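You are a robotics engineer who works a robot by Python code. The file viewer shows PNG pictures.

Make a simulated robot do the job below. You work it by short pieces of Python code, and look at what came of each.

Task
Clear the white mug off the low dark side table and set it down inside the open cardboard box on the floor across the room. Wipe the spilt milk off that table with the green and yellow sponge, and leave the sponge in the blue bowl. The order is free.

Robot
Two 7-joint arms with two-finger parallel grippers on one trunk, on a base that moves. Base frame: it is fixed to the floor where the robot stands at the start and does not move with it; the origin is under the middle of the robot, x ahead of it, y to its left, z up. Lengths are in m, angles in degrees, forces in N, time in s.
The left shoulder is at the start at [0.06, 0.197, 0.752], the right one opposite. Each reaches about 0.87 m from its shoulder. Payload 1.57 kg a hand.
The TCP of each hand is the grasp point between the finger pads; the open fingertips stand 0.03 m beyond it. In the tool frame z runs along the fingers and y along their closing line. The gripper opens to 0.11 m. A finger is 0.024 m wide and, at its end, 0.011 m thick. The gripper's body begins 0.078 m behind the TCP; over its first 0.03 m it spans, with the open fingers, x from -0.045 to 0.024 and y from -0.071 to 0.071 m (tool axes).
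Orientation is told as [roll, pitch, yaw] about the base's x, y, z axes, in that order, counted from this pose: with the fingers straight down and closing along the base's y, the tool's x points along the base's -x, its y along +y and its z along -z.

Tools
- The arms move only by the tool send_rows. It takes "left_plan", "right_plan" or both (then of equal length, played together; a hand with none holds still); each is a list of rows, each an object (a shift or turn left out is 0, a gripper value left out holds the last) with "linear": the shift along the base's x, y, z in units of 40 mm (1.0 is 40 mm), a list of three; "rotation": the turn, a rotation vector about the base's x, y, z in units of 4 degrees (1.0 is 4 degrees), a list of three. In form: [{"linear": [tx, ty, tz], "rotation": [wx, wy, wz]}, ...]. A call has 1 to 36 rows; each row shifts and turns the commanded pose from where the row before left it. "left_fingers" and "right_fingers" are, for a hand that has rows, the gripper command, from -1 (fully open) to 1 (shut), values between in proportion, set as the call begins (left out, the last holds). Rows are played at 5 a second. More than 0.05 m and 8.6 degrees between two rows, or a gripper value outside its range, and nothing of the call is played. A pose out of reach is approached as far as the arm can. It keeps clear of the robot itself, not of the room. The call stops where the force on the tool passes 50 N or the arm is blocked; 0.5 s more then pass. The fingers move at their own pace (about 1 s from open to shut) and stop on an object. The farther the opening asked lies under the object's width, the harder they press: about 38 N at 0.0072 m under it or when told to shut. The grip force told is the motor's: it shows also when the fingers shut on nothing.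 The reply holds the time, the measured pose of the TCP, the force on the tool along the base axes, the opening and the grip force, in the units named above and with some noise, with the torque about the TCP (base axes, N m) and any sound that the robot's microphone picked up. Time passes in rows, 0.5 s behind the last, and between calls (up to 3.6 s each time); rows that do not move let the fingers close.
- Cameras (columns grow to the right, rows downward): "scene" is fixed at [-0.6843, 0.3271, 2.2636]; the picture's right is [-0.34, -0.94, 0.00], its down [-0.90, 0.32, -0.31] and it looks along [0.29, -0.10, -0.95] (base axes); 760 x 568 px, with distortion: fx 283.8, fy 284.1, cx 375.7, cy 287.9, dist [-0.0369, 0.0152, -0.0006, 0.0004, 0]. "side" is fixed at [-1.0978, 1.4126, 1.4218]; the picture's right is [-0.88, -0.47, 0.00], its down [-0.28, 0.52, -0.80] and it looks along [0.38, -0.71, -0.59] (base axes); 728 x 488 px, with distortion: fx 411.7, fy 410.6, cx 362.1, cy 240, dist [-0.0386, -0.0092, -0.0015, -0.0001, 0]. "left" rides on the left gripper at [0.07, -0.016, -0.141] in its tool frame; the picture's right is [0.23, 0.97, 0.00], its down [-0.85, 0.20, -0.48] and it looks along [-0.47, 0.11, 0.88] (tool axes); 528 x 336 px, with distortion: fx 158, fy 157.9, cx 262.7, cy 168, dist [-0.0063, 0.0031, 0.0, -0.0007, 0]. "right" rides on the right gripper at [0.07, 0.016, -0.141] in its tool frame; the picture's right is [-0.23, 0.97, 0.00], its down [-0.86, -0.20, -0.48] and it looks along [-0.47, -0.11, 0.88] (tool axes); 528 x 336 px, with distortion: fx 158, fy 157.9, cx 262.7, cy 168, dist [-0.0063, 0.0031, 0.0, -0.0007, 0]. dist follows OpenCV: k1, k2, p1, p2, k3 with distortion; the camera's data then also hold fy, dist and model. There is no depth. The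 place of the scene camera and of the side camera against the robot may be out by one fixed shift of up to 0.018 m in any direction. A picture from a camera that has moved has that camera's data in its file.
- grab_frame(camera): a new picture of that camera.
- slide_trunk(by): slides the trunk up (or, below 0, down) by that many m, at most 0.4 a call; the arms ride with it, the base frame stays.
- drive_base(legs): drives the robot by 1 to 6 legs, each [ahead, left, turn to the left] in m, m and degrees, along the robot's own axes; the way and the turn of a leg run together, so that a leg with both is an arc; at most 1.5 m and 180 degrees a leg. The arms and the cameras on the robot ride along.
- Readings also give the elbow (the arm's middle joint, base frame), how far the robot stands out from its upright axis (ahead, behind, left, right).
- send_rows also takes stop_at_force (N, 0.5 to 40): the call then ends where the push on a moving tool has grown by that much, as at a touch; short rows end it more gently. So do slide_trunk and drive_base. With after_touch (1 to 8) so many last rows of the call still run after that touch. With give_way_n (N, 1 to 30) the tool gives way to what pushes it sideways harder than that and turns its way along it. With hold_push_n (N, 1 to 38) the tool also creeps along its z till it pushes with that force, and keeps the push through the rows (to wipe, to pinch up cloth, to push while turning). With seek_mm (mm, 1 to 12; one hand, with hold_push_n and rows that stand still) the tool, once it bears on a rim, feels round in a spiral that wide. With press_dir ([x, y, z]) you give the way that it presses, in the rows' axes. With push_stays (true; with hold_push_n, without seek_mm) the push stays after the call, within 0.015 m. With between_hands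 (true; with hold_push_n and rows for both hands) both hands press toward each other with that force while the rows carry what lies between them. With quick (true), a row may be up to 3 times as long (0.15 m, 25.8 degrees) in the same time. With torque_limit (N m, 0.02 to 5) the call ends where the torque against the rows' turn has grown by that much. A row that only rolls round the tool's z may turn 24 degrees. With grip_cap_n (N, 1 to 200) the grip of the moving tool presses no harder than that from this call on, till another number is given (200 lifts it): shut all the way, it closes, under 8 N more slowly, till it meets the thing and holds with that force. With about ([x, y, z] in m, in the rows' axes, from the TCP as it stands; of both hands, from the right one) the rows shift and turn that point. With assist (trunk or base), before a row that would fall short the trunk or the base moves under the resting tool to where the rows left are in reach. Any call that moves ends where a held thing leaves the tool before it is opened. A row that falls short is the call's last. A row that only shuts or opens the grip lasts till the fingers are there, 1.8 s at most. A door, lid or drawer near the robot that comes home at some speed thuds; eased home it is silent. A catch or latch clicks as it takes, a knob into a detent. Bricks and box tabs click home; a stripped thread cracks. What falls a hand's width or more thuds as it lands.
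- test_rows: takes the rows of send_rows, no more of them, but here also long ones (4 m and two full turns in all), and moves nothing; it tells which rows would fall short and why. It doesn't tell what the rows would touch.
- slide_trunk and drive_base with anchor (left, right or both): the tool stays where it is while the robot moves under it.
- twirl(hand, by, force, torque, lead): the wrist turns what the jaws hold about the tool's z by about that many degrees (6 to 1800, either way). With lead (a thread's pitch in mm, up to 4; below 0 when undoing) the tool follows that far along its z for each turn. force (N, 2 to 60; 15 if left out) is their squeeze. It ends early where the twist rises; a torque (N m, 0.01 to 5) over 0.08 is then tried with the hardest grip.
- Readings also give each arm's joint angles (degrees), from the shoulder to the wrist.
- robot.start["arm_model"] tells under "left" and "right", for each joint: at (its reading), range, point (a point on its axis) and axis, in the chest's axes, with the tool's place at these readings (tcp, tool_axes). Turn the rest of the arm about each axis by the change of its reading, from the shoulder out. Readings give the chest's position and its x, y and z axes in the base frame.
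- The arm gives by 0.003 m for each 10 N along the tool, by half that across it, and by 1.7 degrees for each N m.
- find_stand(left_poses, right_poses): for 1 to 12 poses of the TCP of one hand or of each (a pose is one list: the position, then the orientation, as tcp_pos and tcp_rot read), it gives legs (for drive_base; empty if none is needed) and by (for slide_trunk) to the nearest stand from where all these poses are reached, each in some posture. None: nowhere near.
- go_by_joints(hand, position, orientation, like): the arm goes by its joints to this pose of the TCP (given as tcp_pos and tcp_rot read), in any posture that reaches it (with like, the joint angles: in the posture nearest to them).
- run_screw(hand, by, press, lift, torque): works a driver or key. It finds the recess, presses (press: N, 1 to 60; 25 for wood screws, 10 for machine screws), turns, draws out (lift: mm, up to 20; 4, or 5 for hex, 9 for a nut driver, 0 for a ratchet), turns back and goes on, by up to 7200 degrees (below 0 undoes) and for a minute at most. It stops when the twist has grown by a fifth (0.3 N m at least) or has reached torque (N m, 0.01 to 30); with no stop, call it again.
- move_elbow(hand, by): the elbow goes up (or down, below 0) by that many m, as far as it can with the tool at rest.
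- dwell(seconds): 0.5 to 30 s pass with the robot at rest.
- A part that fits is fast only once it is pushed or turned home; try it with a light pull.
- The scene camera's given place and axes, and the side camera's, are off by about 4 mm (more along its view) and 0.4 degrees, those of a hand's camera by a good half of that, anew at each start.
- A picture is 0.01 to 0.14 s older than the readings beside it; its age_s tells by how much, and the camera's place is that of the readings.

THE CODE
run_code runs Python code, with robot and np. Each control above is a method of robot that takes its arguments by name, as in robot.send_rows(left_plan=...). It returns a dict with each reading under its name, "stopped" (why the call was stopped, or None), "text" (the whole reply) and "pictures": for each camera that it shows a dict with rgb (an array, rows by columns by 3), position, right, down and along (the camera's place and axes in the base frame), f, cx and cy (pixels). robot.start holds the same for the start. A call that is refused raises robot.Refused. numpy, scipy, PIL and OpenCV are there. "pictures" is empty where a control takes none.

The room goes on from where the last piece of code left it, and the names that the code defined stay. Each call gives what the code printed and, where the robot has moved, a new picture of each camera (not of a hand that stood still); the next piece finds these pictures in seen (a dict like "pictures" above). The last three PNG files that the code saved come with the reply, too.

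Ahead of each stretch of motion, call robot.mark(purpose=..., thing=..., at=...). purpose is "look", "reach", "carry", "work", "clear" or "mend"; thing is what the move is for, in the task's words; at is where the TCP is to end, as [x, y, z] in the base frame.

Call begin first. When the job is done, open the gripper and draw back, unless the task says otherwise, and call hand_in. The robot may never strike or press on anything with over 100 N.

Request:
begin()

```text
The code runs in /workdir/runs/start0.
time: 0.0
left_tcp_pos: [0.5116, 0.233, 0.5263]
left_tcp_rot: [0.0, 0.2, 0.0]
left_ft_force: [-0.4, 0.0, 0.4]
left_torque: [0.03, 0.01, -0.04]
left_gripper_width: 0.1099
left_grasp_force: 0.0
left_joint angles: [4.0, 37.3, -0.6, 100.5, 0.6, 42.1, -5.0]
left_elbow: [0.2773, 0.2132, 0.9815]
right_tcp_pos: [0.4124, -0.1804, 0.5431]
right_tcp_rot: [0.0, -0.1, 0.1]
right_ft_force: [0.0, -0.9, 0.5]
right_torque: [-0.01, 0.05, -0.05]
right_gripper_width: 0.11
right_grasp_force: 0.0
right_joint angles: [-2.8, 21.9, -0.1, 124.2, 0.0, 33.7, 2.7]
right_elbow: [0.2104, -0.1895, 1.026]
trunk travel left (down, up): [-0.247, 0.743]
robot x, y, heading: [-0.0006, 0.0025, -0.1]
stands out: [0.557, 0.32, 0.304, 0.298]
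chest position: [0.0013, 0.0005, 0.751]
chest axes: [[1.0, 0.0, -0.0023], [0.0, 1.0, -0.0002], [0.0023, 0.0002, 1.0]]
at 0 s; pictures: scene, right, left, side
```

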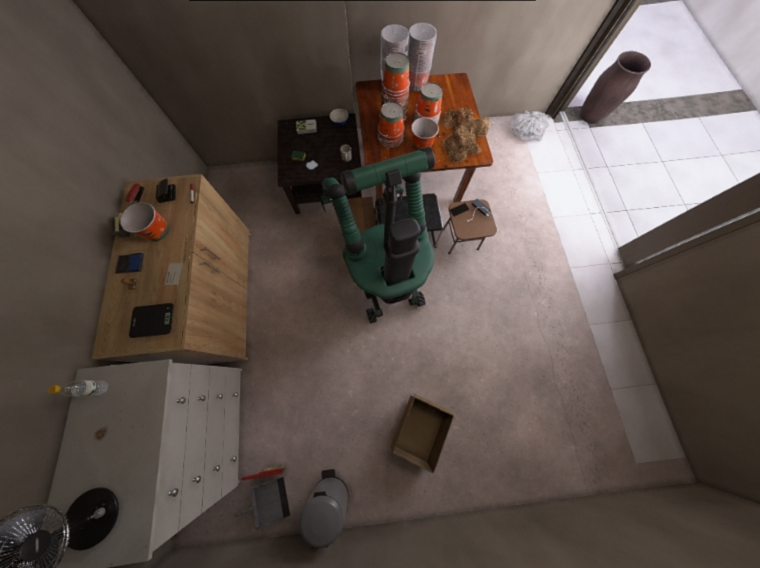

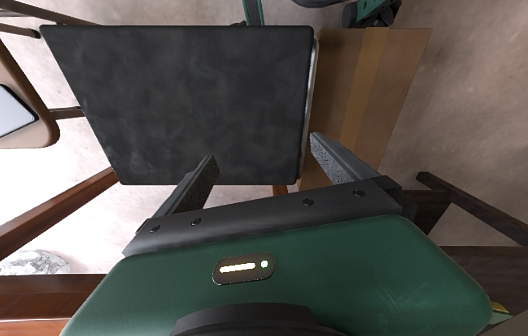

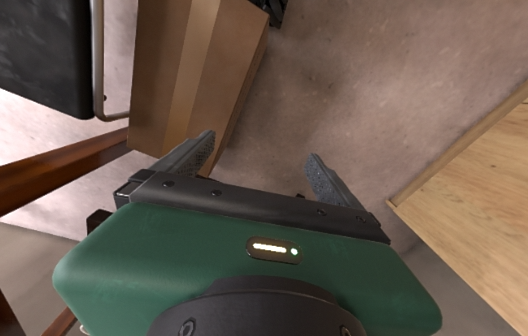

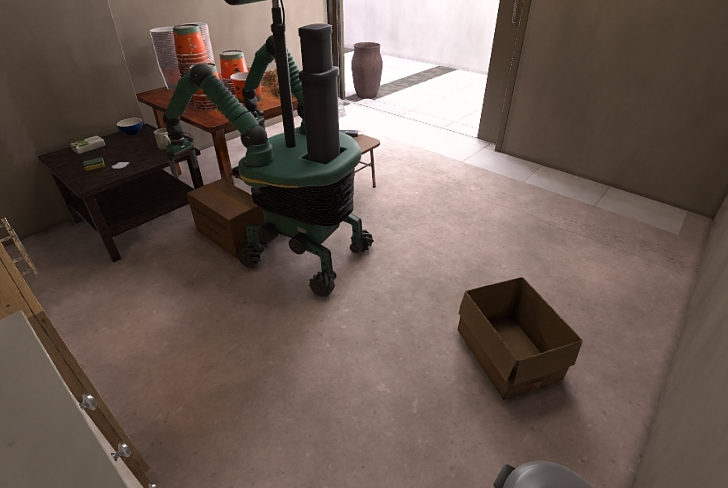

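```python
import numpy as np, cv2, json
from PIL import Image
S=robot.start
print(S.keys())
for k,v in S['pictures'].items():
    print(k,{a:b for a,b in v.items() if a!='rgb'})
print(S['arm_model'])
def crop(p,x0,y0,x1,y1,s,name):
    im=p['rgb'] if isinstance(p,dict) else p
    c=cv2.resize(np.asarray(im)[y0:y1,x0:x1],None,fx=s,fy=s,interpolation=cv2.INTER_CUBIC)
    Image.fromarray(c).save(name)
P=S['pictures']
crop(P['scene'],260,90,400,230,7,'a.png')
crop(P['side'],20,90,230,270,5,'b.png')
crop(P['scene'],300,130,520,340,5,'c.png')
```

```text
dict_keys(['stopped', 'text', 'time', 'left_tcp_pos', 'left_tcp_rot', 'left_ft_force', 'left_torque', 'left_gripper_width', 'left_grasp_force', 'left_joint angles', 'left_elbow', 'right_tcp_pos', 'right_tcp_rot', 'right_ft_force', 'right_torque', 'right_gripper_width', 'right_grasp_force', 'right_joint angles', 'right_elbow', 'trunk travel left (down, up)', 'robot x, y, heading', 'stands out', 'chest position', 'chest axes', 'pictures', 'arm_model'])
scene {'position': array([-0.6843,  0.3271,  2.2636]), 'right': array([-0.3354, -0.9421,  0.    ]), 'down': array([-0.8967,  0.3192, -0.3065]), 'along': array([ 0.2888, -0.1028, -0.9519]), 'f': 283.8, 'cx': 375.7, 'cy': 287.9, 'fy': 284.1, 'dist': array([-0.0369,  0.0152, -0.0006,  0.0004,  0.    ]), 'model': 'radial', 'age_s': 0.049}
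right {'position': array([ 0.342 , -0.1642,  0.6859]), 'right': array([ 2.262e-01,  9.741e-01, -6.000e-04]), 'down': array([ 0.8552, -0.1983,  0.4789]), 'along': array([ 0.4663, -0.1088, -0.8778]), 'f': 158.0, 'cx': 262.7, 'cy': 168.0, 'fy': 157.9, 'dist': array([-0.0063,  0.0031,  0.    , -0.0007,  0.    ]), 'model': 'radial', 'age_s': 0.026}
left {'position': array([0.4415, 0.2163, 0.6677]), 'right': array([-2.274e-01,  9.738e-01, -4.000e-04]), 'down': array([0.8559, 0.2   , 0.4769]), 'along': array([ 0.4645,  0.1081, -0.8789]), 'f': 158.0, 'cx': 262.7, 'cy': 168.0, 'fy': 157.9, 'dist': array([-0.0063,  0.0031,  0.    , -0.0007,  0.    ]), 'model': 'radial', 'age_s': 0.051}
side {'position': array([-1.0978,  1.4126,  1.4218]), 'right': array([-0.8806, -0.4739,  0.    ]), 'down': array([-0.2817,  0.5235, -0.8041]), 'along': array([ 0.3811, -0.7081, -0.5945]), 'f': 411.7, 'cx': 362.1, 'cy': 240.0, 'fy': 410.6, 'dist': array([-0.0386, -0.0092, -0.0015, -0.0001,  0.    ]), 'model': 'radial', 'age_s': 0.04}
{'left': {'at': [4.04, 37.26, -0.64, 100.55, 0.59, 42.12, -4.98], 'range': [[-129.0, 129.0], [-18.0, 155.0], [-147.0, 147.0], [2.0, 147.0], [-164.0, 164.0], [-115.0, 115.0], [-172.0, 172.0]], 'point': [[0.0585, 0.1971, -0.0989], [0.0583, 0.197, 0.0011], [0.1144, 0.201, 0.0754], [0.2735, 0.2126, 0.2274], [0.366, 0.2203, 0.1781], [0.5072, 0.2326, 0.0226], [0.5075, 0.2327, -0.0474]], 'axis': [[-0.0023, -0.0002, 1.0], [-0.0705, 0.9975, 0.0], [-0.602, -0.0425, -0.7973], [-0.0794, 0.9968, 0.0068], [-0.6709, -0.0584, 0.7392], [-0.0869, 0.9962, -0.0001], [-0.0037, -0.0002, 1.0]], 'slides': [False, False, False, False, False, False, False], 'tcp': [0.5081, 0.2327, -0.2204], 'tool_axes': [[-1.0, -0.0001, -0.0037], [-0.0001, 1.0, 0.0002], [0.0037, 0.0002, -1.0]]}, 'right': {'at': [-2.76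, 21.94, -0.08, 124.24, -0.02, 33.74, 2.7], 'range': [[-129.0, 129.0], [-18.0, 155.0], [-147.0, 147.0], [2.0, 147.0], [-164.0, 164.0], [-115.0, 115.0], [-172.0, 172.0]], 'point': [[0.0585, -0.1973, -0.0989], [0.0583, -0.1973, 0.0011], [0.0928, -0.1957, 0.0876], [0.2064, -0.1903, 0.2763], [0.2911, -0.1863, 0.214], [0.4084, -0.1809, 0.0395], [0.4087, -0.1809, -0.0305]], 'axis': [[0.0023, 0.0002, -1.0], [-0.0482, 0.9988, 0.0001], [0.371, 0.0178, 0.9285], [-0.0469, 0.9989, -0.0004], [0.558, 0.0258, -0.8295], [-0.0472, 0.9989, -0.0007], [0.0039, -0.0005, -1.0]], 'slides': [False, False, False, False, False, False, False], 'tcp': [0.4094, -0.181, -0.2035], 'tool_axes': [[-1.0, -0.0002, -0.0039], [-0.0002, 1.0, -0.0005], [0.0039, -0.0005, -1.0]]}}
at 0 s; pictures: a.png, b.png, c.png
```

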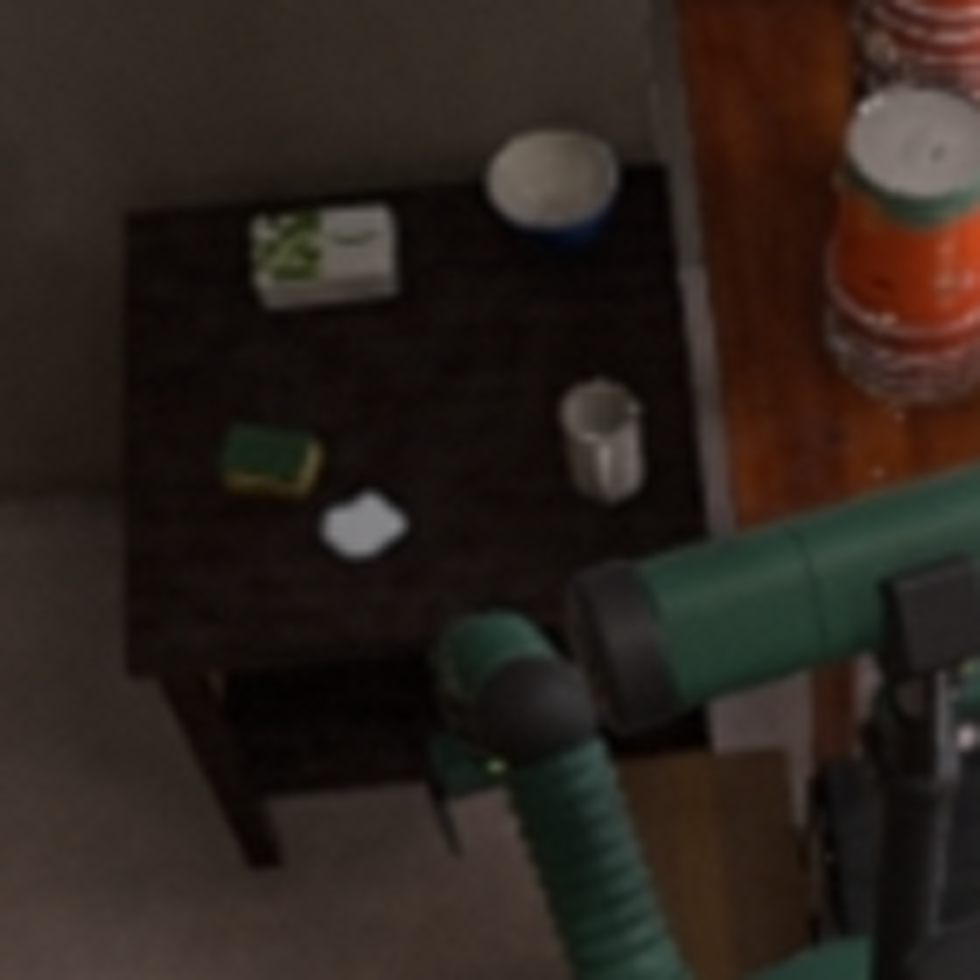

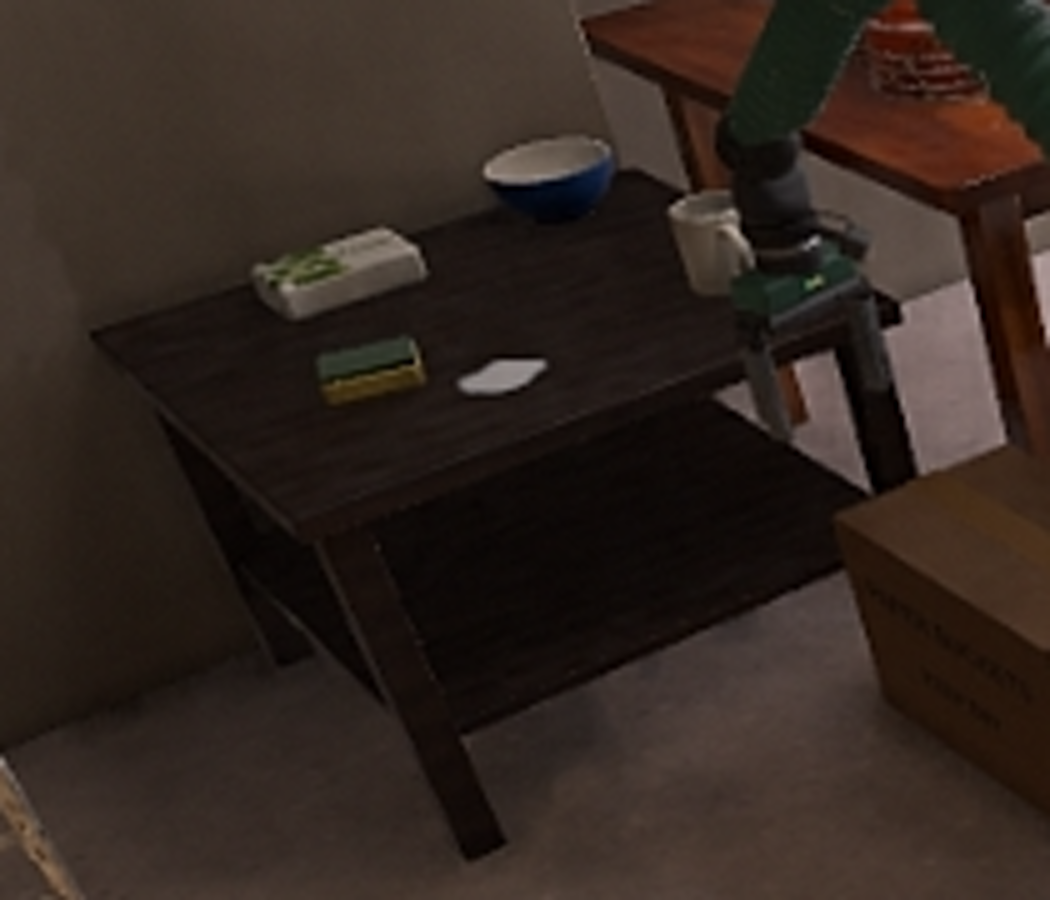

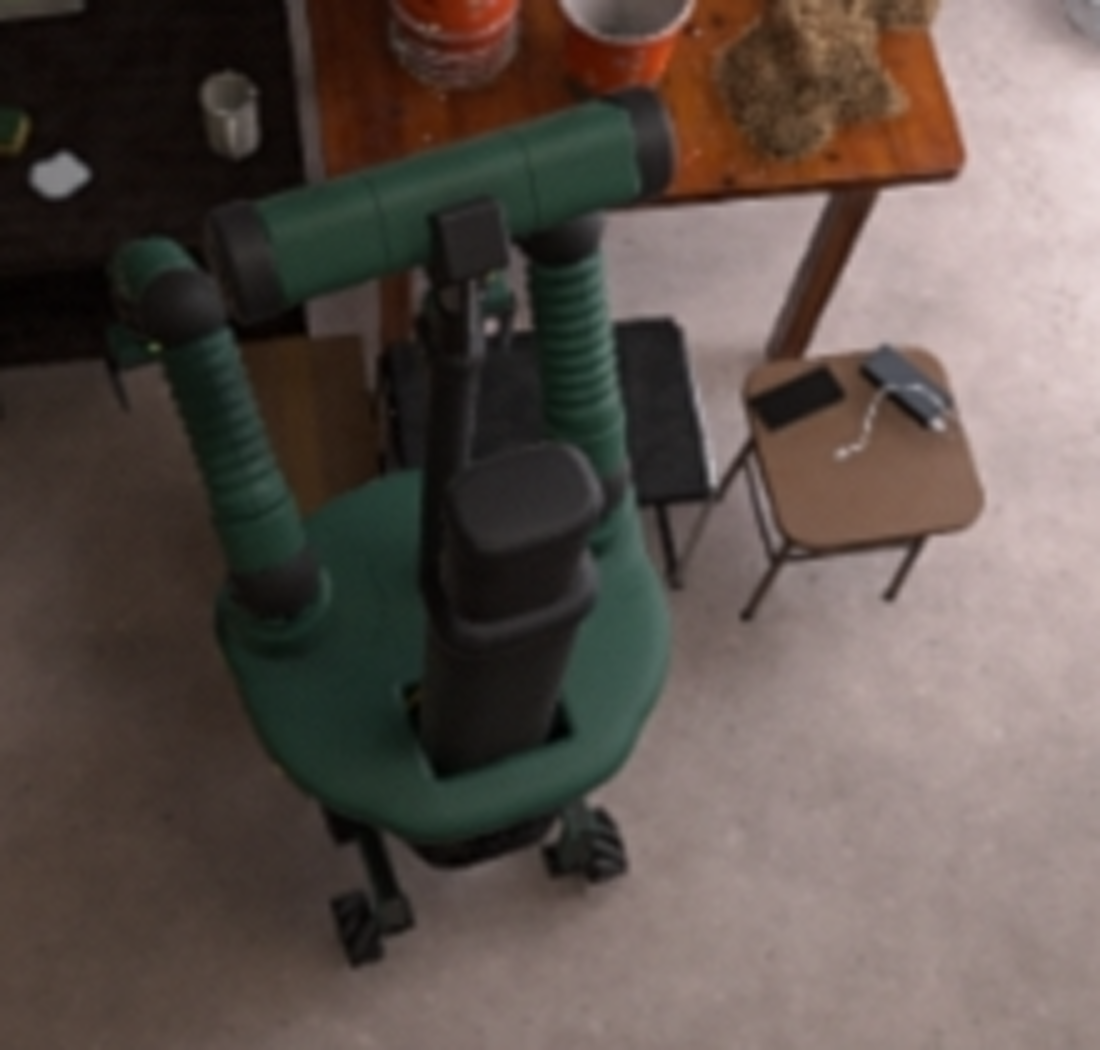

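```python
def ray(p,u,v):
    K=np.array([[p['f'],0,p['cx']],[0,p.get('fy',p['f']),p['cy']],[0,0,1.]])
    x,y=cv2.undistortPoints(np.array([[[u,v]]],float),K,np.array(p['dist'],float))[0,0]
    d=x*np.array(p['right'])+y*np.array(p['down'])+np.array(p['along'])
    return np.array(p['position'],float),d/np.linalg.norm(d)
def onz(p,u,v,z):
    o,d=ray(p,u,v); return o+d*(z-o[2])/d[2]
def tri(*obs):
    A=np.zeros((3,3));b=np.zeros(3);R=[]
    for p,u,v in obs:
        o,d=ray(p,u,v);M=np.eye(3)-np.outer(d,d);A+=M;b+=M@o;R.append((o,M))
    X=np.linalg.solve(A,b)
    return X.round(4),[round(float(np.linalg.norm(M@(X-o))),4) for o,M in R]
def proj(p,X):
    X=np.atleast_2d(np.array(X,float))-np.array(p['position'])
    c=np.stack([X@p['right'],X@p['down'],X@p['along']],1)
    K=np.array([[p['f'],0,p['cx']],[0,p.get('fy',p['f']),p['cy']],[0,0,1.]])
    return cv2.projectPoints(c,np.zeros(3),np.zeros(3),K,np.array(p['dist'],float))[0][:,0]
def avg(cam,n=6):
    ims=[]
    for i in range(n):
        r=robot.grab_frame(camera=cam); p=r['pictures'][cam]; ims.append(p['rgb'].astype(float))
    p=dict(p); p['rgb']=np.mean(ims,0).round().astype(np.uint8); return p
sc=avg('scene');sd=avg('side')
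A=lambda x,y:(sc,260+(x+.5)/7-.5,90+(y+.5)/7-.5)
B=lambda x,y:(sd,20+(x+.5)/5-.5,90+(y+.5)/5-.5)
print('tab near left',tri(A(128,668),B(298,522)))
print('tab far left',tri(A(125,213),B(90,333)))
print('tab far right',tri(A(667,165),B(632,168)))
print('milk',tri(A(364,525),B(502,376)))
print('sponge top',tri(A(270,452),B(368,358)))
print('bowl rim',tri(A(552,180),B(548,160)))
print('mug rim',tri(A(600,408),B(708,207)))
print('leg foot',tri(A(265,868),B(485,855)))
def g(im,gam=0.55): return (255*(im/255.)**gam).astype(np.uint8)
crop(g(sc['rgb']),280,135,360,180,14,'a.png')
crop(g(sd['rgb']),70,110,190,180,9,'b.png')
crop(g(sd['rgb']),150,110,400,310,4,'c.png')
```

```text
tab near left (array([0.9087, 0.5641, 0.4408]), [0.0029, 0.0029])
tab far left (array([1.5584, 0.4169, 0.4408]), [0.0031, 0.0031])
tab far right (array([ 1.4067, -0.2237,  0.4422]), [0.0049, 0.0049])
milk (array([1.003 , 0.267 , 0.4446]), [0.0027, 0.0027])
sponge top (array([1.1116, 0.3417, 0.4739]), [0.0034, 0.0034])
bowl rim (array([ 1.3405, -0.0689,  0.5175]), [0.002, 0.002])
mug rim (array([ 0.9758, -0.0165,  0.5408]), [0.0001, 0.0001])
leg foot (array([ 0.9308,  0.5228, -0.0132]), [0.0017, 0.0017])
at 0 s; pictures: a.png, b.png, c.png
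```

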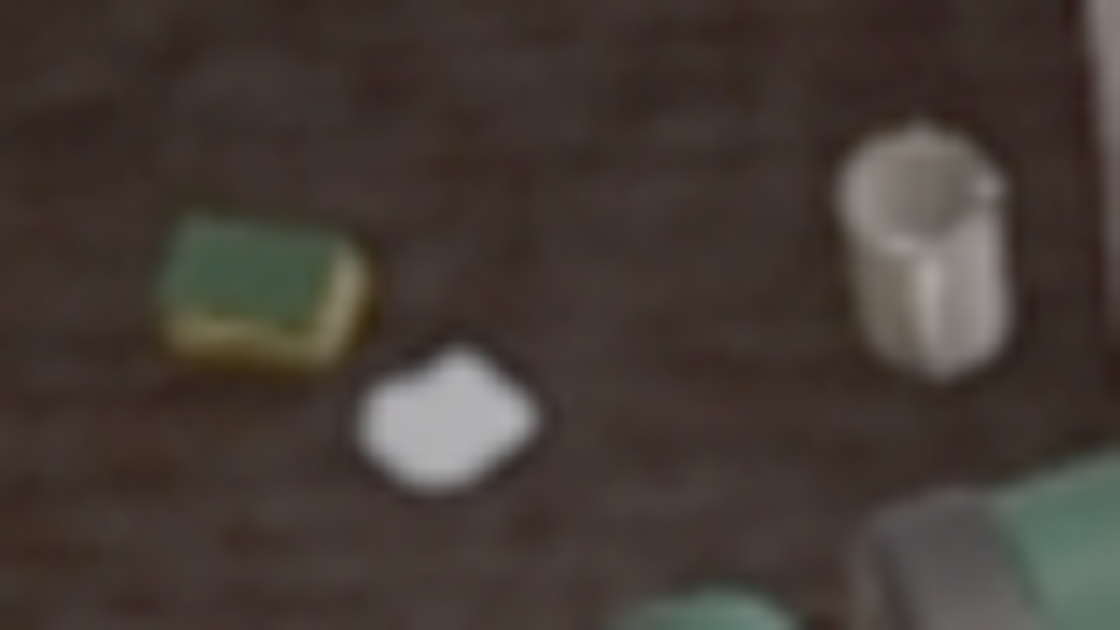

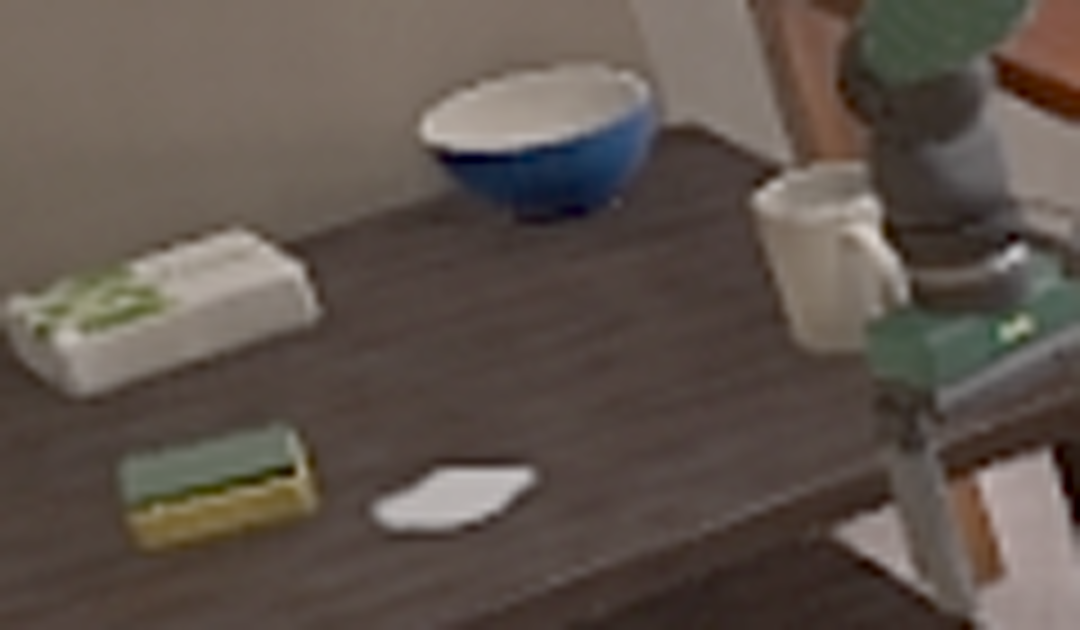

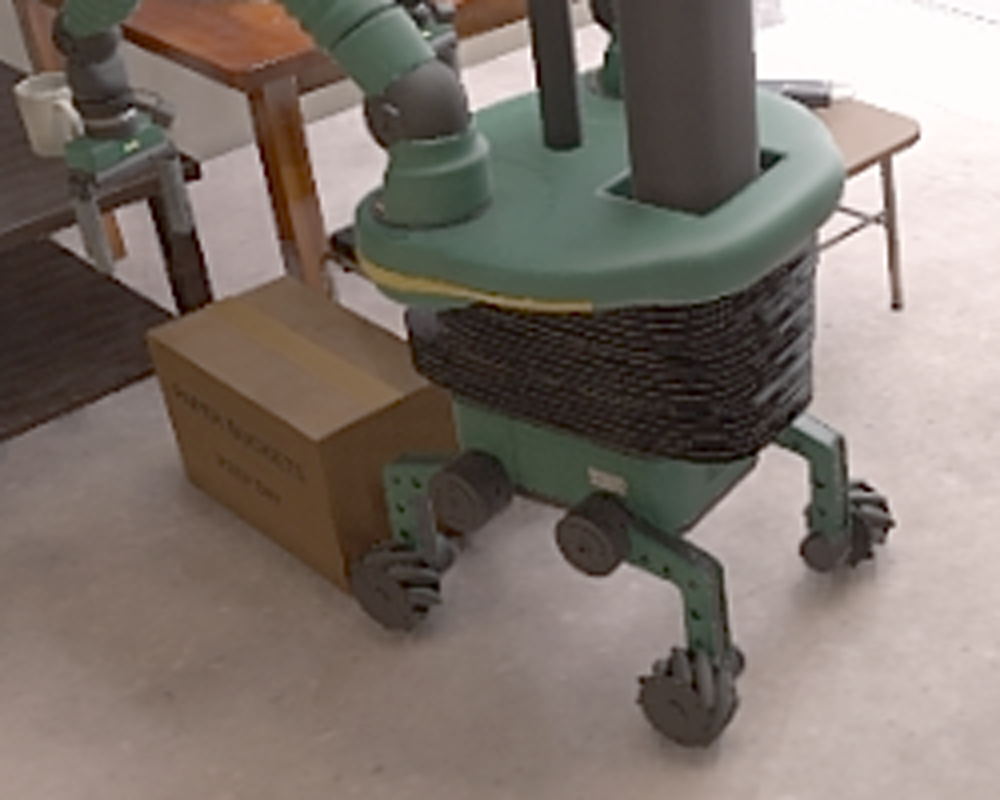

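```python
C=lambda x,y:(sd,150+(x+.5)/4-.5,110+(y+.5)/4-.5)
z0=-0.008
for n,xy in dict(b1=(188,478),b2=(347,593)).items(): print(n,onz(*C(*xy),z0))
for h in (0.24,0.26,0.28,0.3):
    print(h,[onz(*C(*xy),h).round(3) for xy in [(148,335),(318,441),(290,275),(440,388)]])
for n,xy in dict(wFL=(400,628),wRL=(693,744),wRR=(858,565)).items(): print(n,onz(*C(*xy),z0))
def ortho(p,z,xr,yr,res,name=None,grid=0.2,gam=0.6):
    xs=np.arange(xr[1],xr[0],-res);ys=np.arange(yr[1],yr[0],-res)
    Y,X=np.meshgrid(ys,xs)
    W=np.stack([X.ravel(),Y.ravel(),np.full(X.size,z)],1)
    Q=W-np.array(p['position']);c=np.stack([Q@p['right'],Q@p['down'],Q@p['along']],1)
    x=c[:,0]/c[:,2];y=c[:,1]/c[:,2];r2=x*x+y*y;k1,k2,p1,p2,k3=p['dist']
    rad=1+k1*r2+k2*r2*r2
    u=p['f']*(x*rad+2*p1*x*y+p2*(r2+2*x*x))+p['cx'];v=p['fy']*(y*rad+p1*(r2+2*y*y)+2*p2*x*y)+p['cy']
    bad=(c[:,2]<=0.01)|(r2>4);u[bad]=-9;v[bad]=-9
    im=cv2.remap(g(p['rgb'],gam),u.reshape(X.shape).astype(np.float32),v.reshape(X.shape).astype(np.float32),cv2.INTER_CUBIC)
    im=np.ascontiguousarray(im)
    if grid:
        ov=im.copy()
        for gx in np.arange(np.ceil(xr[0]/grid),xr[1]/grid+.01)*grid:
            r=int(round((xr[1]-gx)/res));cv2.line(ov,(0,r),(im.shape[1],r),(0,255,255),1);cv2.putText(im,'%.2f'%gx,(2,r-2),0,.4,(255,255,0));cv2.putText(ov,'%.2f'%gx,(2,r-2),0,.4,(255,255,0))
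        for gy in np.arange(np.ceil(yr[0]/grid),yr[1]/grid+.01)*grid:
            r=int(round((yr[1]-gy)/res));cv2.line(ov,(r,0),(r,im.shape[0]),(0,255,255),1);cv2.putText(im,'%.2f'%gy,(r+2,12),0,.4,(255,255,0));cv2.putText(ov,'%.2f'%gy,(r+2,12),0,.4,(255,255,0))
        im=cv2.addWeighted(im,.7,ov,.3,0)
    if name: Image.fromarray(im).save(name)
    return im
ortho(sc,z0,(-1.9,2.0),(-1.5,2.0),0.0035,'a.png')
ortho(sd,z0,(-1.9,2.0),(-1.5,2.0),0.0035,'b.png');
crop(g(sc['rgb']),90,90,400,400,3.5,'c.png')
```

```text
b1 [ 0.75972411  0.09014682 -0.008     ]
b2 [ 0.35230078  0.18687786 -0.008     ]
0.24 [array([0.763, 0.086, 0.24 ]), array([0.351, 0.177, 0.24 ]), array([ 0.711, -0.148,  0.24 ]), array([ 0.295, -0.   ,  0.24 ])]
0.26 [array([0.731, 0.108, 0.26 ]), array([0.327, 0.198, 0.26 ]), array([ 0.68 , -0.121,  0.26 ]), array([0.272, 0.024, 0.26 ])]
0.28 [array([0.7  , 0.131, 0.28 ]), array([0.302, 0.219, 0.28 ]), array([ 0.65 , -0.095,  0.28 ]), array([0.248, 0.048, 0.28 ])]
0.3 [array([0.668, 0.153, 0.3  ]), array([0.278, 0.24 , 0.3  ]), array([ 0.619, -0.069,  0.3  ]), array([0.225, 0.072, 0.3  ])]
wFL [ 0.2373796   0.21004283 -0.008     ]
wRL [-0.23033999  0.20995511 -0.008     ]
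wRR [-0.24032439 -0.2047216  -0.008     ]
at 0 s; pictures: a.png, b.png, c.png
```

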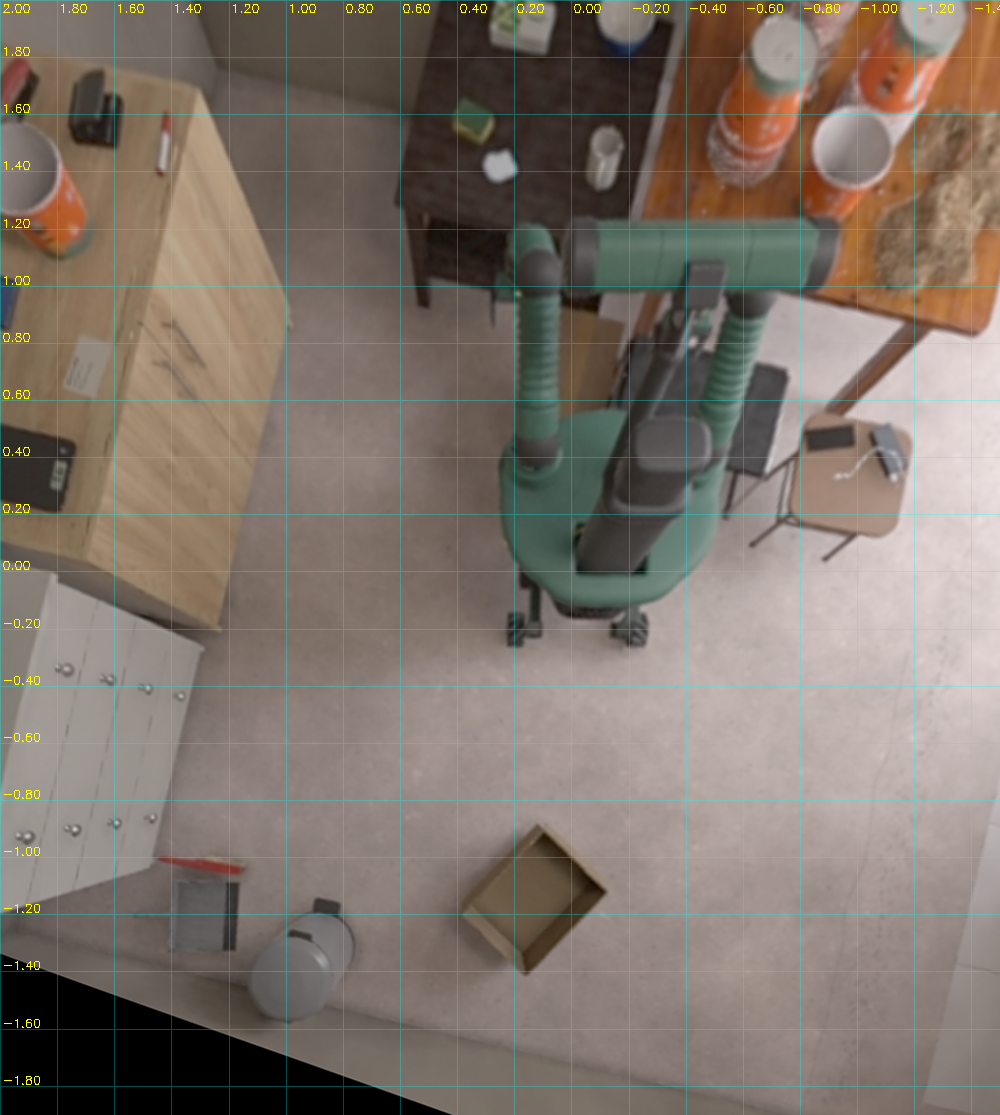

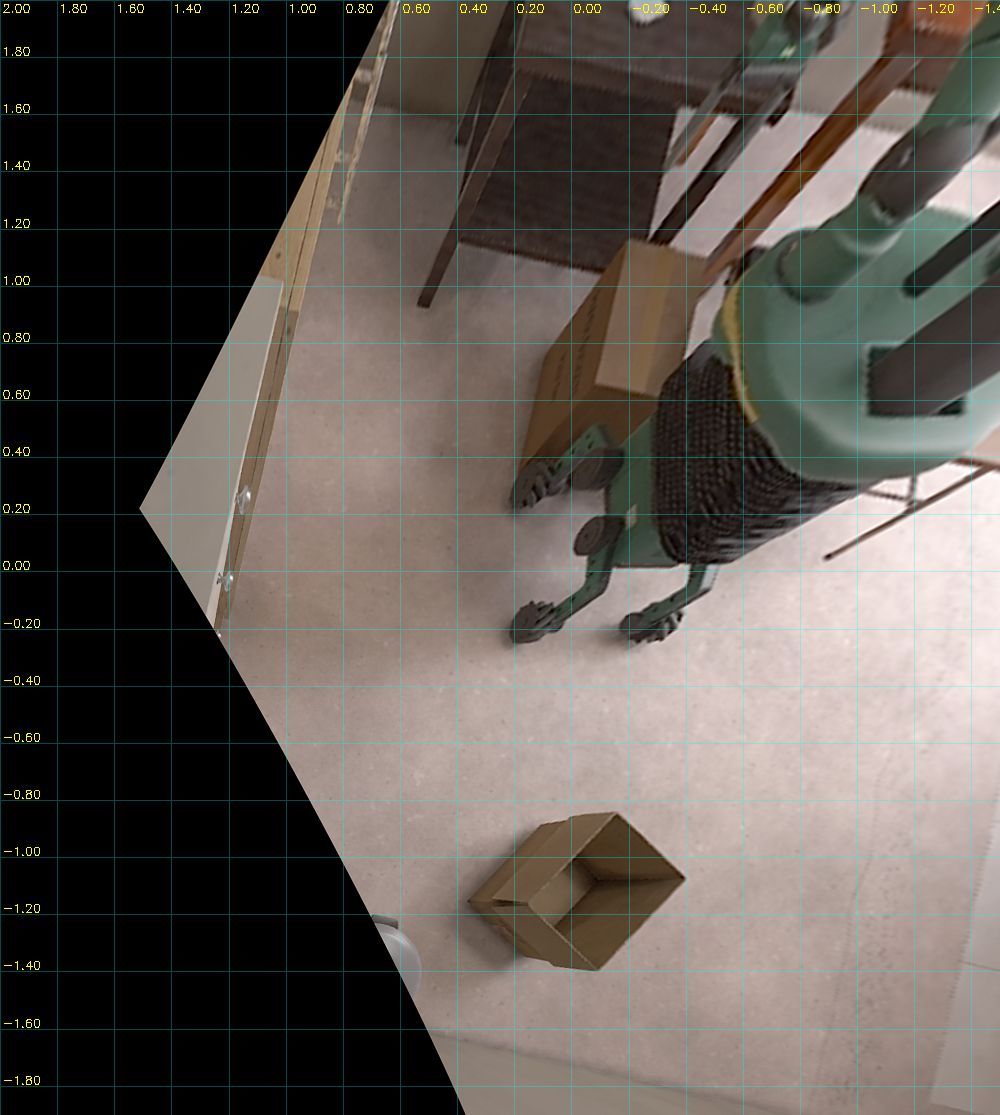

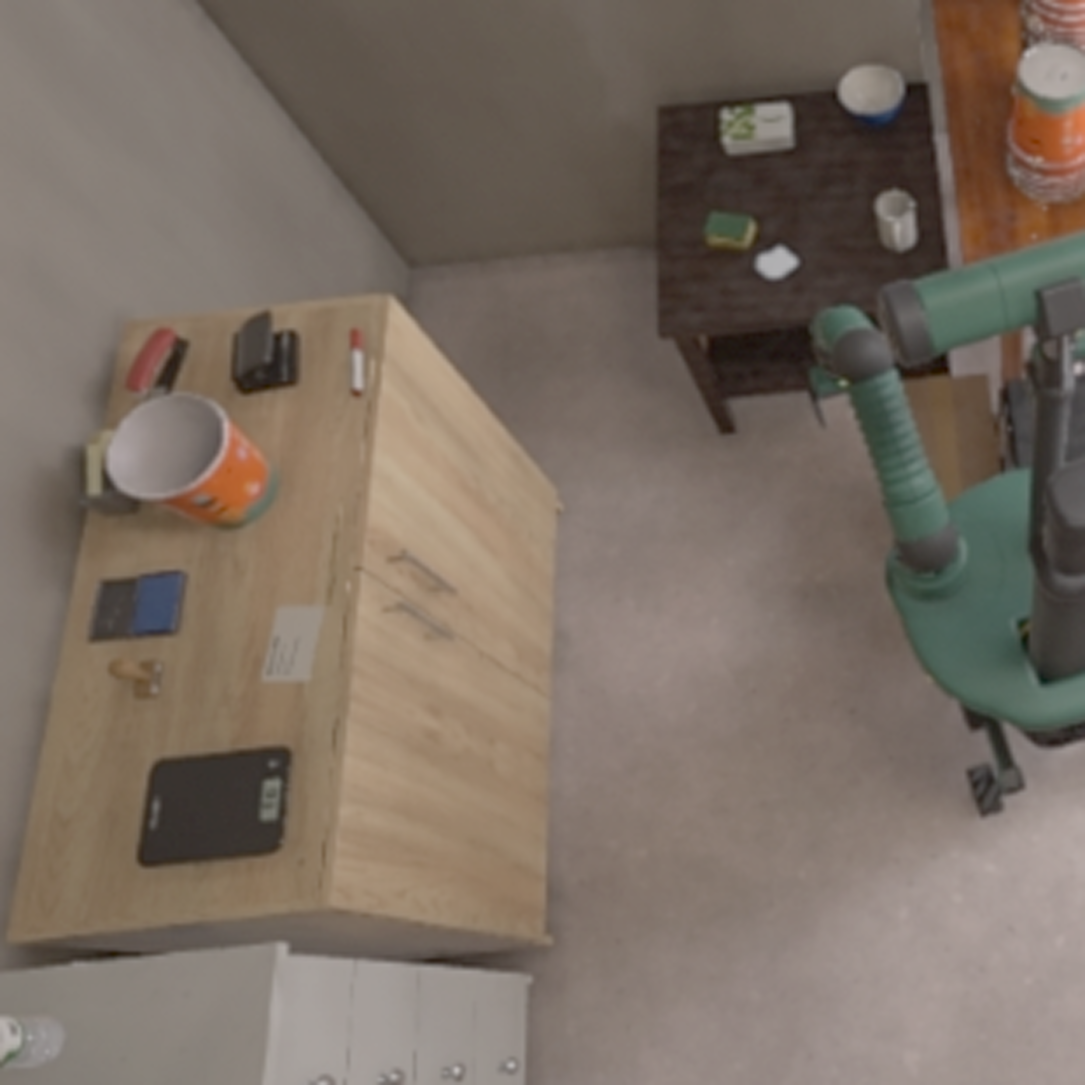

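```python
crop(g(sc['rgb']),340,20,520,270,4,'a.png')
crop(g(sd['rgb']),120,10,400,200,4,'b.png')
im1=cv2.resize(g(sc['rgb'])[385:485,375:475],None,fx=7,fy=7,interpolation=cv2.INTER_CUBIC)
im2=cv2.resize(g(sd['rgb'])[268:408,450:590],None,fx=5,fy=5,interpolation=cv2.INTER_CUBIC)
Image.fromarray(np.hstack([im1,im2])).save('c.png')
```

```text
at 0 s; pictures: a.png, b.png, c.png
```

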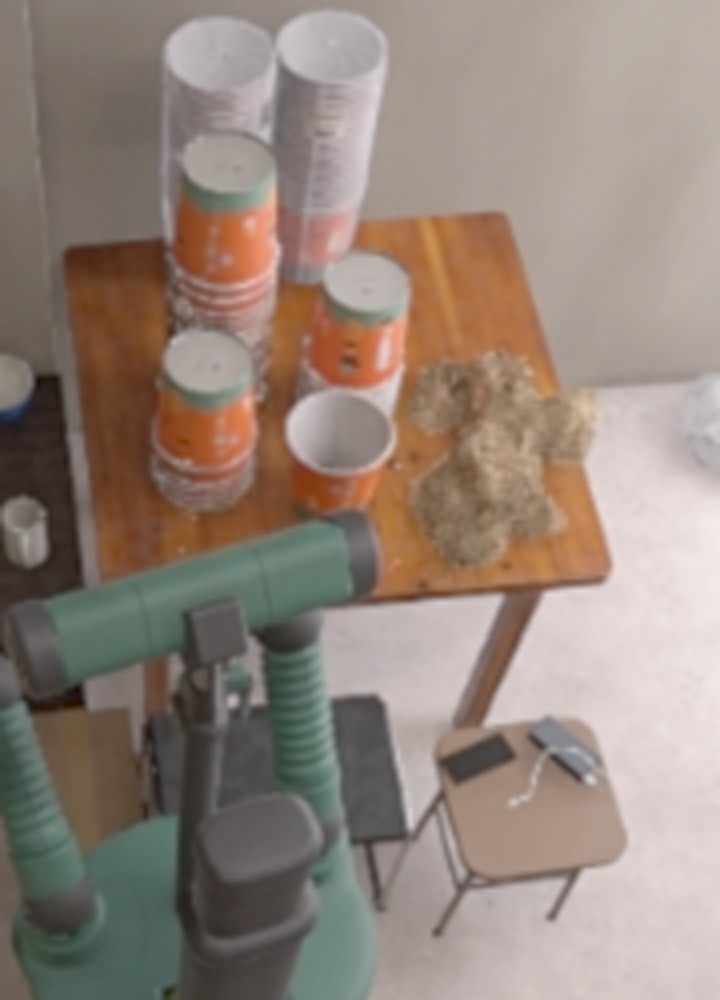

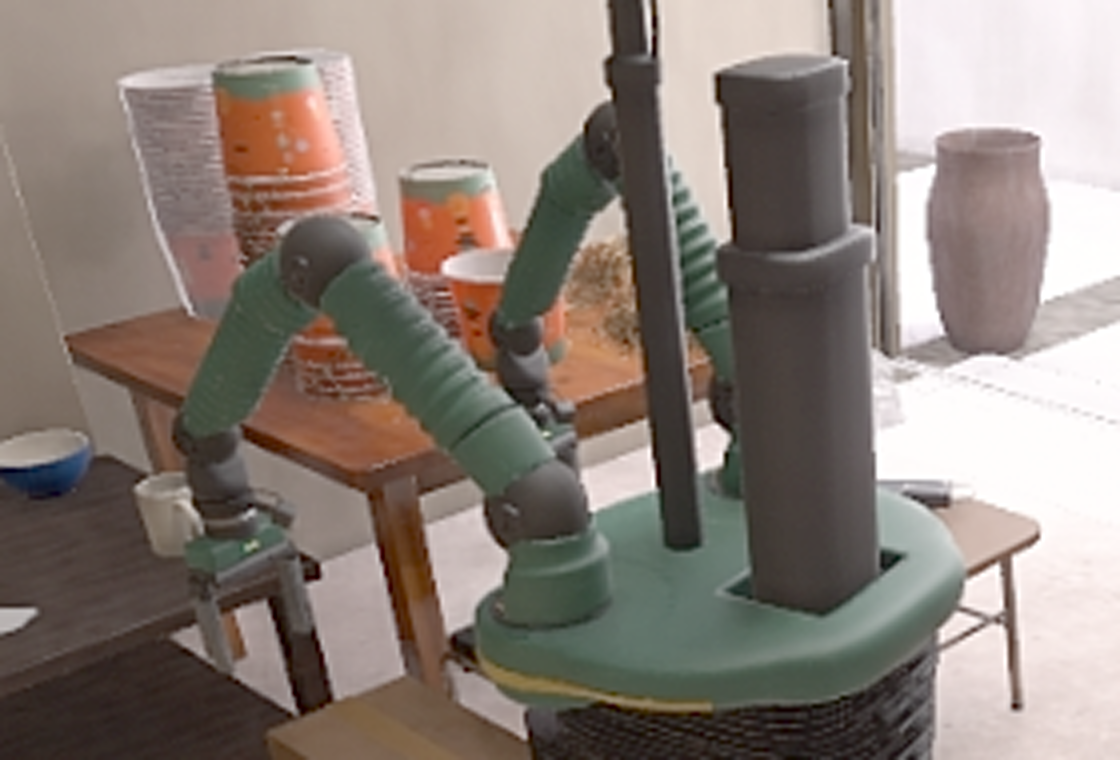

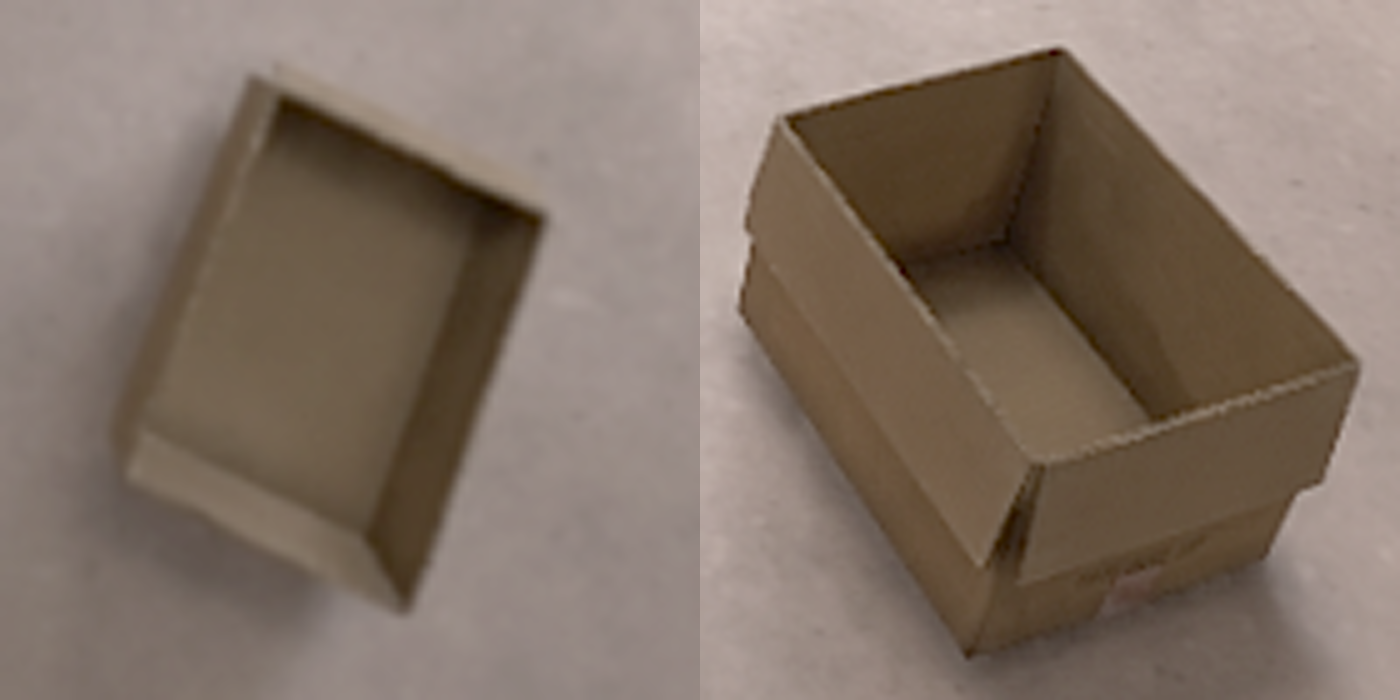

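```python
TH=np.radians(-13.1); ea=np.array([np.cos(TH),np.sin(TH),0]); eb=np.array([-np.sin(TH),np.cos(TH),0])
def room(X): X=np.array(X,float); return np.array([X@ea,X@eb,X[2]]).round(4)
def base(a,b,z=0): return a*ea+b*eb+np.array([0,0,z])
def mk(p,x0,y0,s,ox=0): return lambda x,y:(p,x0+(x-ox+.5)/s-.5,y0+(y+.5)/s-.5)
A2=mk(sc,340,20,4);B2=mk(sd,120,10,4)
X,e=tri(A2(63,248),B2(64,338));print('wood far-left',X,room(X),e);zt=X[2]
print('wood near-left',room(onz(*B2(355,476),zt)),'near right',room(onz(*A2(612,577),zt)))
X,e=tri(A2(228,162),B2(262,64));print('stack',room(X),e)
X,e=tri(A2(207,362),B2(328,222));print('stack near',room(X),e)
X,e=tri(A2(220,55),B2(178,78));print('stack far',room(X),e)
X,e=tri(A2(622,852),B2(1037,527));print('brown stool',room(X),e)
pr=P['right'];pl=P['left']
X,e=tri(A2(381,696),(pr,119,184));print('black stool far right',X,room(X),e)
X,e=tri(A2(408,836),(pr,40,26));print('black stool near right',X,room(X),e)
X,e=tri((pl,93,119),(pr,298,184));print('black stool far left',X,room(X),e)
print('near left',onz(pr,313,26,X[2]),room(onz(pr,313,26,X[2])))
X,e=tri((pl,268,13),(pr,432,28));print('carton near left',X,room(X),e)
A3=mk(sc,375,385,7);B3=mk(sd,450,268,5,700)
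BC=[]
for a,b in [((278,93),(782,119)),((547,215),(1060,47)),((408,614),(1359,362)),((128,475),(1037,463))]:
    X,e=tri(A3(*a),B3(*b));BC.append(X);print('box',X,e)
BC=np.array(BC);print(BC.mean(0),[np.linalg.norm(BC[i]-BC[i-1]).round(3) for i in range(4)])
print('box floor',tri(A3(470,225),B3(1007,238)))
d=BC[3]+BC[2]-BC[0]-BC[1];print('long axis',np.degrees(np.arctan2(d[1],d[0])))
A4=mk(sc,280,135,14);B4=mk(sd,70,110,9)
for a,b in [((186,213),(117,457)),((348,234),(290,424)),((322,322),(303,465)),((157,300),(130,505))]:
    X,e=tri(A4(*a),B4(*b));print('sponge',X,room(X),e,room(onz(*A4(*a),.474)))
for a in [(358,420),(460,347),(540,418),(435,492)]: print('milk',room(onz(*A4(*a),.443)))
for a in [(838,190),(920,124),(1005,190),(920,252)]: print('mug',room(onz(*A4(*a),.541)))
print('handle',room(tri(A4(925,290),B4(880,250))[0]))
for a in [(487,182),(552,130),(617,178),(552,229)]: print('bowl',room(onz(*A(*a),.515)))
# fingertip check
print('left outer fingertip', tri(A(459,855),B(785,440)))
```

```text
wood far-left [ 1.5387 -0.2904  0.6026] [1.5645 0.0659 0.6026] [0.0036, 0.0036]
wood near-left [0.6238 0.0863 0.6026] near right [ 0.6313 -0.8448  0.6026]
stack [ 1.1474 -0.1823  1.0234] [0.0027, 0.0027]
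stack near [ 0.951  -0.1315  0.8375] [0.0041, 0.0041]
stack far [ 1.509  -0.2204  0.9642] [0.0051, 0.0051]
brown stool [ 0.2141 -0.8628  0.3403] [0.0025, 0.0025]
black stool far right [ 0.4898 -0.5955  0.3345] [ 0.612  -0.469   0.3345] [0.0006, 0.0006]
black stool near right [ 0.1783 -0.5146  0.3361] [ 0.2903 -0.4608  0.3361] [0.0031, 0.0031]
black stool far left [ 0.5971 -0.1243  0.3238] [0.6097 0.0143 0.3238] [0.007, 0.007]
near left [ 0.27756363 -0.05861755  0.3238    ] [0.2836 0.0058 0.3238]
carton near left [0.3253 0.1995 0.2606] [0.2716 0.268  0.2606] [0.0003, 0.0003]
box [-0.8876  0.1241  0.245 ] [0.0029, 0.0029]
box [-1.0739 -0.0734  0.2471] [0.003, 0.003]
box [-1.3377  0.1781  0.2456] [0.005, 0.005]
box [-1.1473  0.3744  0.2414] [0.0033, 0.0033]
[-1.111625  0.1508    0.244775] [np.float64(0.361), np.float64(0.272), np.float64(0.364), np.float64(0.274)]
box floor (array([-1.086 , -0.0315,  0.0546]), [0.0035, 0.0035])
long axis 136.2124576438846
sponge [1.161  0.3701 0.4807] [1.0469 0.6236 0.4807] [0.0027, 0.0027] [1.0511 0.6229 0.474 ]
sponge [1.1182 0.2868 0.4765] [1.0241 0.5328 0.4765] [0.0019, 0.0019] [1.0248 0.5316 0.474 ]
sponge [1.0649 0.316  0.4738] [0.9656 0.5491 0.4738] [0.0013, 0.0013] [0.9642 0.548  0.474 ]
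sponge [1.1105 0.3992 0.4744] [0.9911 0.6405 0.4744] [0.0004, 0.0004] [0.9911 0.6403 0.474 ]
milk [0.922  0.5364 0.443 ]
milk [0.9664 0.4769 0.443 ]
milk [0.911  0.4339 0.443 ]
milk [0.8668 0.4949 0.443 ]
mug [0.9568 0.2501 0.541 ]
mug [0.9974 0.202  0.541 ]
mug [0.9461 0.1594 0.541 ]
mug [0.909  0.2088 0.541 ]
handle [0.9008 0.2059 0.5184]
bowl [1.3281 0.3109 0.515 ]
bowl [1.4005 0.2299 0.515 ]
bowl [1.3162 0.1597 0.515 ]
bowl [1.2469 0.2405 0.515 ]
left outer fingertip (array([0.5179, 0.2875, 0.4958]), [0.0025, 0.0025])
at 0 s; pictures: none, as the robot has not moved
```

```python
from scipy.spatial.transform import Rotation as Ro, Slerp
from scipy.optimize import least_squares
R0=np.diag([-1.,1,-1])
def Rt(rpy): return Ro.from_euler('xyz',rpy,degrees=True).as_matrix()@R0
def rpy(R): return Ro.from_matrix(R@R0.T).as_euler('xyz',degrees=True)
AM=S['arm_model']
def fk(h,q):
    m=AM[h];R=np.eye(3);t=np.zeros(3);pts=[]
    for i in range(7):
        p=np.array(m['point'][i]);pts.append(R@p+t)
        Ri=Ro.from_rotvec(np.array(m['axis'][i])*np.radians(q[i]-m['at'][i])).as_matrix()
        t=t+R@(p-Ri@p);R=R@Ri
    return R@np.array(m['tcp'])+t,R@np.array(m['tool_axes']).T,pts
def ik(h,pos,Rw,st,dz,q0=None):
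    c=base(st[0],st[1],0.751+dz);Rc=Ro.from_euler('z',st[2]-13.1,degrees=True).as_matrix()
    p=Rc.T@(pos-c);Rr=Rc.T@Rw;m=AM[h];lo,hi=np.array(m['range']).T
    if q0 is None:
        q0=np.array(m['at']);q0[0]=np.degrees(np.arctan2(p[1]-.197,p[0]-.06))
    def f(q):
        a,b,_=fk(h,q);return np.r_[(a-p)*100,Ro.from_matrix(b@Rr.T).as_rotvec()*20,q[2]*1e-3]
    r=least_squares(f,np.clip(q0,lo+1,hi-1),bounds=(lo,hi));return r.x.round(0),np.linalg.norm(r.fun[:3]/100).round(4)
st=(0.45,0.62,-90)
for n,p,o,dz in [('sponge',base(1.007,.586,.485),[0,0,-119],.16),('above',base(1.007,.586,.62),[0,0,-119],.16),('milk near',base(.85,.5,.485),[0,0,-103],.16),('milk near',base(.85,.5,.485),[0,0,-103],.1),
   ('bowl',base(1.315,.24,.51),[0,35,-38],.0),('bowl',base(1.315,.24,.51),[0,40,-38],.1),('bowl',base(1.315,.24,.51),[0,45,-38],.16),('bowl up',base(1.315,.24,.62),[0,35,-38],.12),('mug',base(.953,.205,.52),[0,0,-13],.0)]:
    print(n,dz,o,ik('left',p,Rt(o),st,dz))
r=robot.find_stand(left_poses=[[*base(1.007,.586,.485),0,0,-119],[*base(.9,.49,.485),0,0,-103],[*base(1.315,.24,.51),0,30,-38]]);print(r['text'])
r=robot.find_stand(left_poses=[[-1.11,.15,.09,0,0,-134]]);print(r['text'])
r=robot.find_stand(left_poses=[[-1.11,-.15,.5,0,0,180]],right_poses=[[-1.11,.55,.5,0,0,180]]);print(r['text'])
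```

```text
sponge 0.16 [0, 0, -119] (array([  94.,   61.,    0.,  112.,   -1.,    7., -109.]), np.float64(0.0))
above 0.16 [0, 0, -119] (array([  94.,   37.,    0.,  122.,   -0.,   21., -109.]), np.float64(0.0))
milk near 0.16 [0, 0, -103] (array([ 73.,  61.,  -0., 140.,   0., -21., -73.]), np.float64(0.0))
milk near 0.1 [0, 0, -103] (array([ 73.,  47.,  -0., 147.,   1., -14., -74.]), np.float64(0.0))
bowl 0.0 [0, 35, -38] (array([ 67.,  84.,  23.,  13., -23.,  82.,   3.]), np.float64(0.1074))
bowl 0.1 [0, 40, -38] (array([ 67.,  92.,  22.,  13., -22.,  75.,   3.]), np.float64(0.1194))
bowl 0.16 [0, 45, -38] (array([ 67.,  96.,  18.,  13., -19.,  71.,   3.]), np.float64(0.1331))
bowl up 0.12 [0, 35, -38] (array([ 66.,  85.,  18.,  13., -18.,  81.,   3.]), np.float64(0.1074))
mug 0.0 [0, 0, -13] (array([41., 41., -0., 95., -0., 44., 50.]), np.float64(0.0))
legs: None
by: None
legs: [[-0.675, -0.15, 0.0], [0.0, 0.0, 30.0]]
by: -0.2
legs: None
by: None
at 0 s; pictures: scene, side
```

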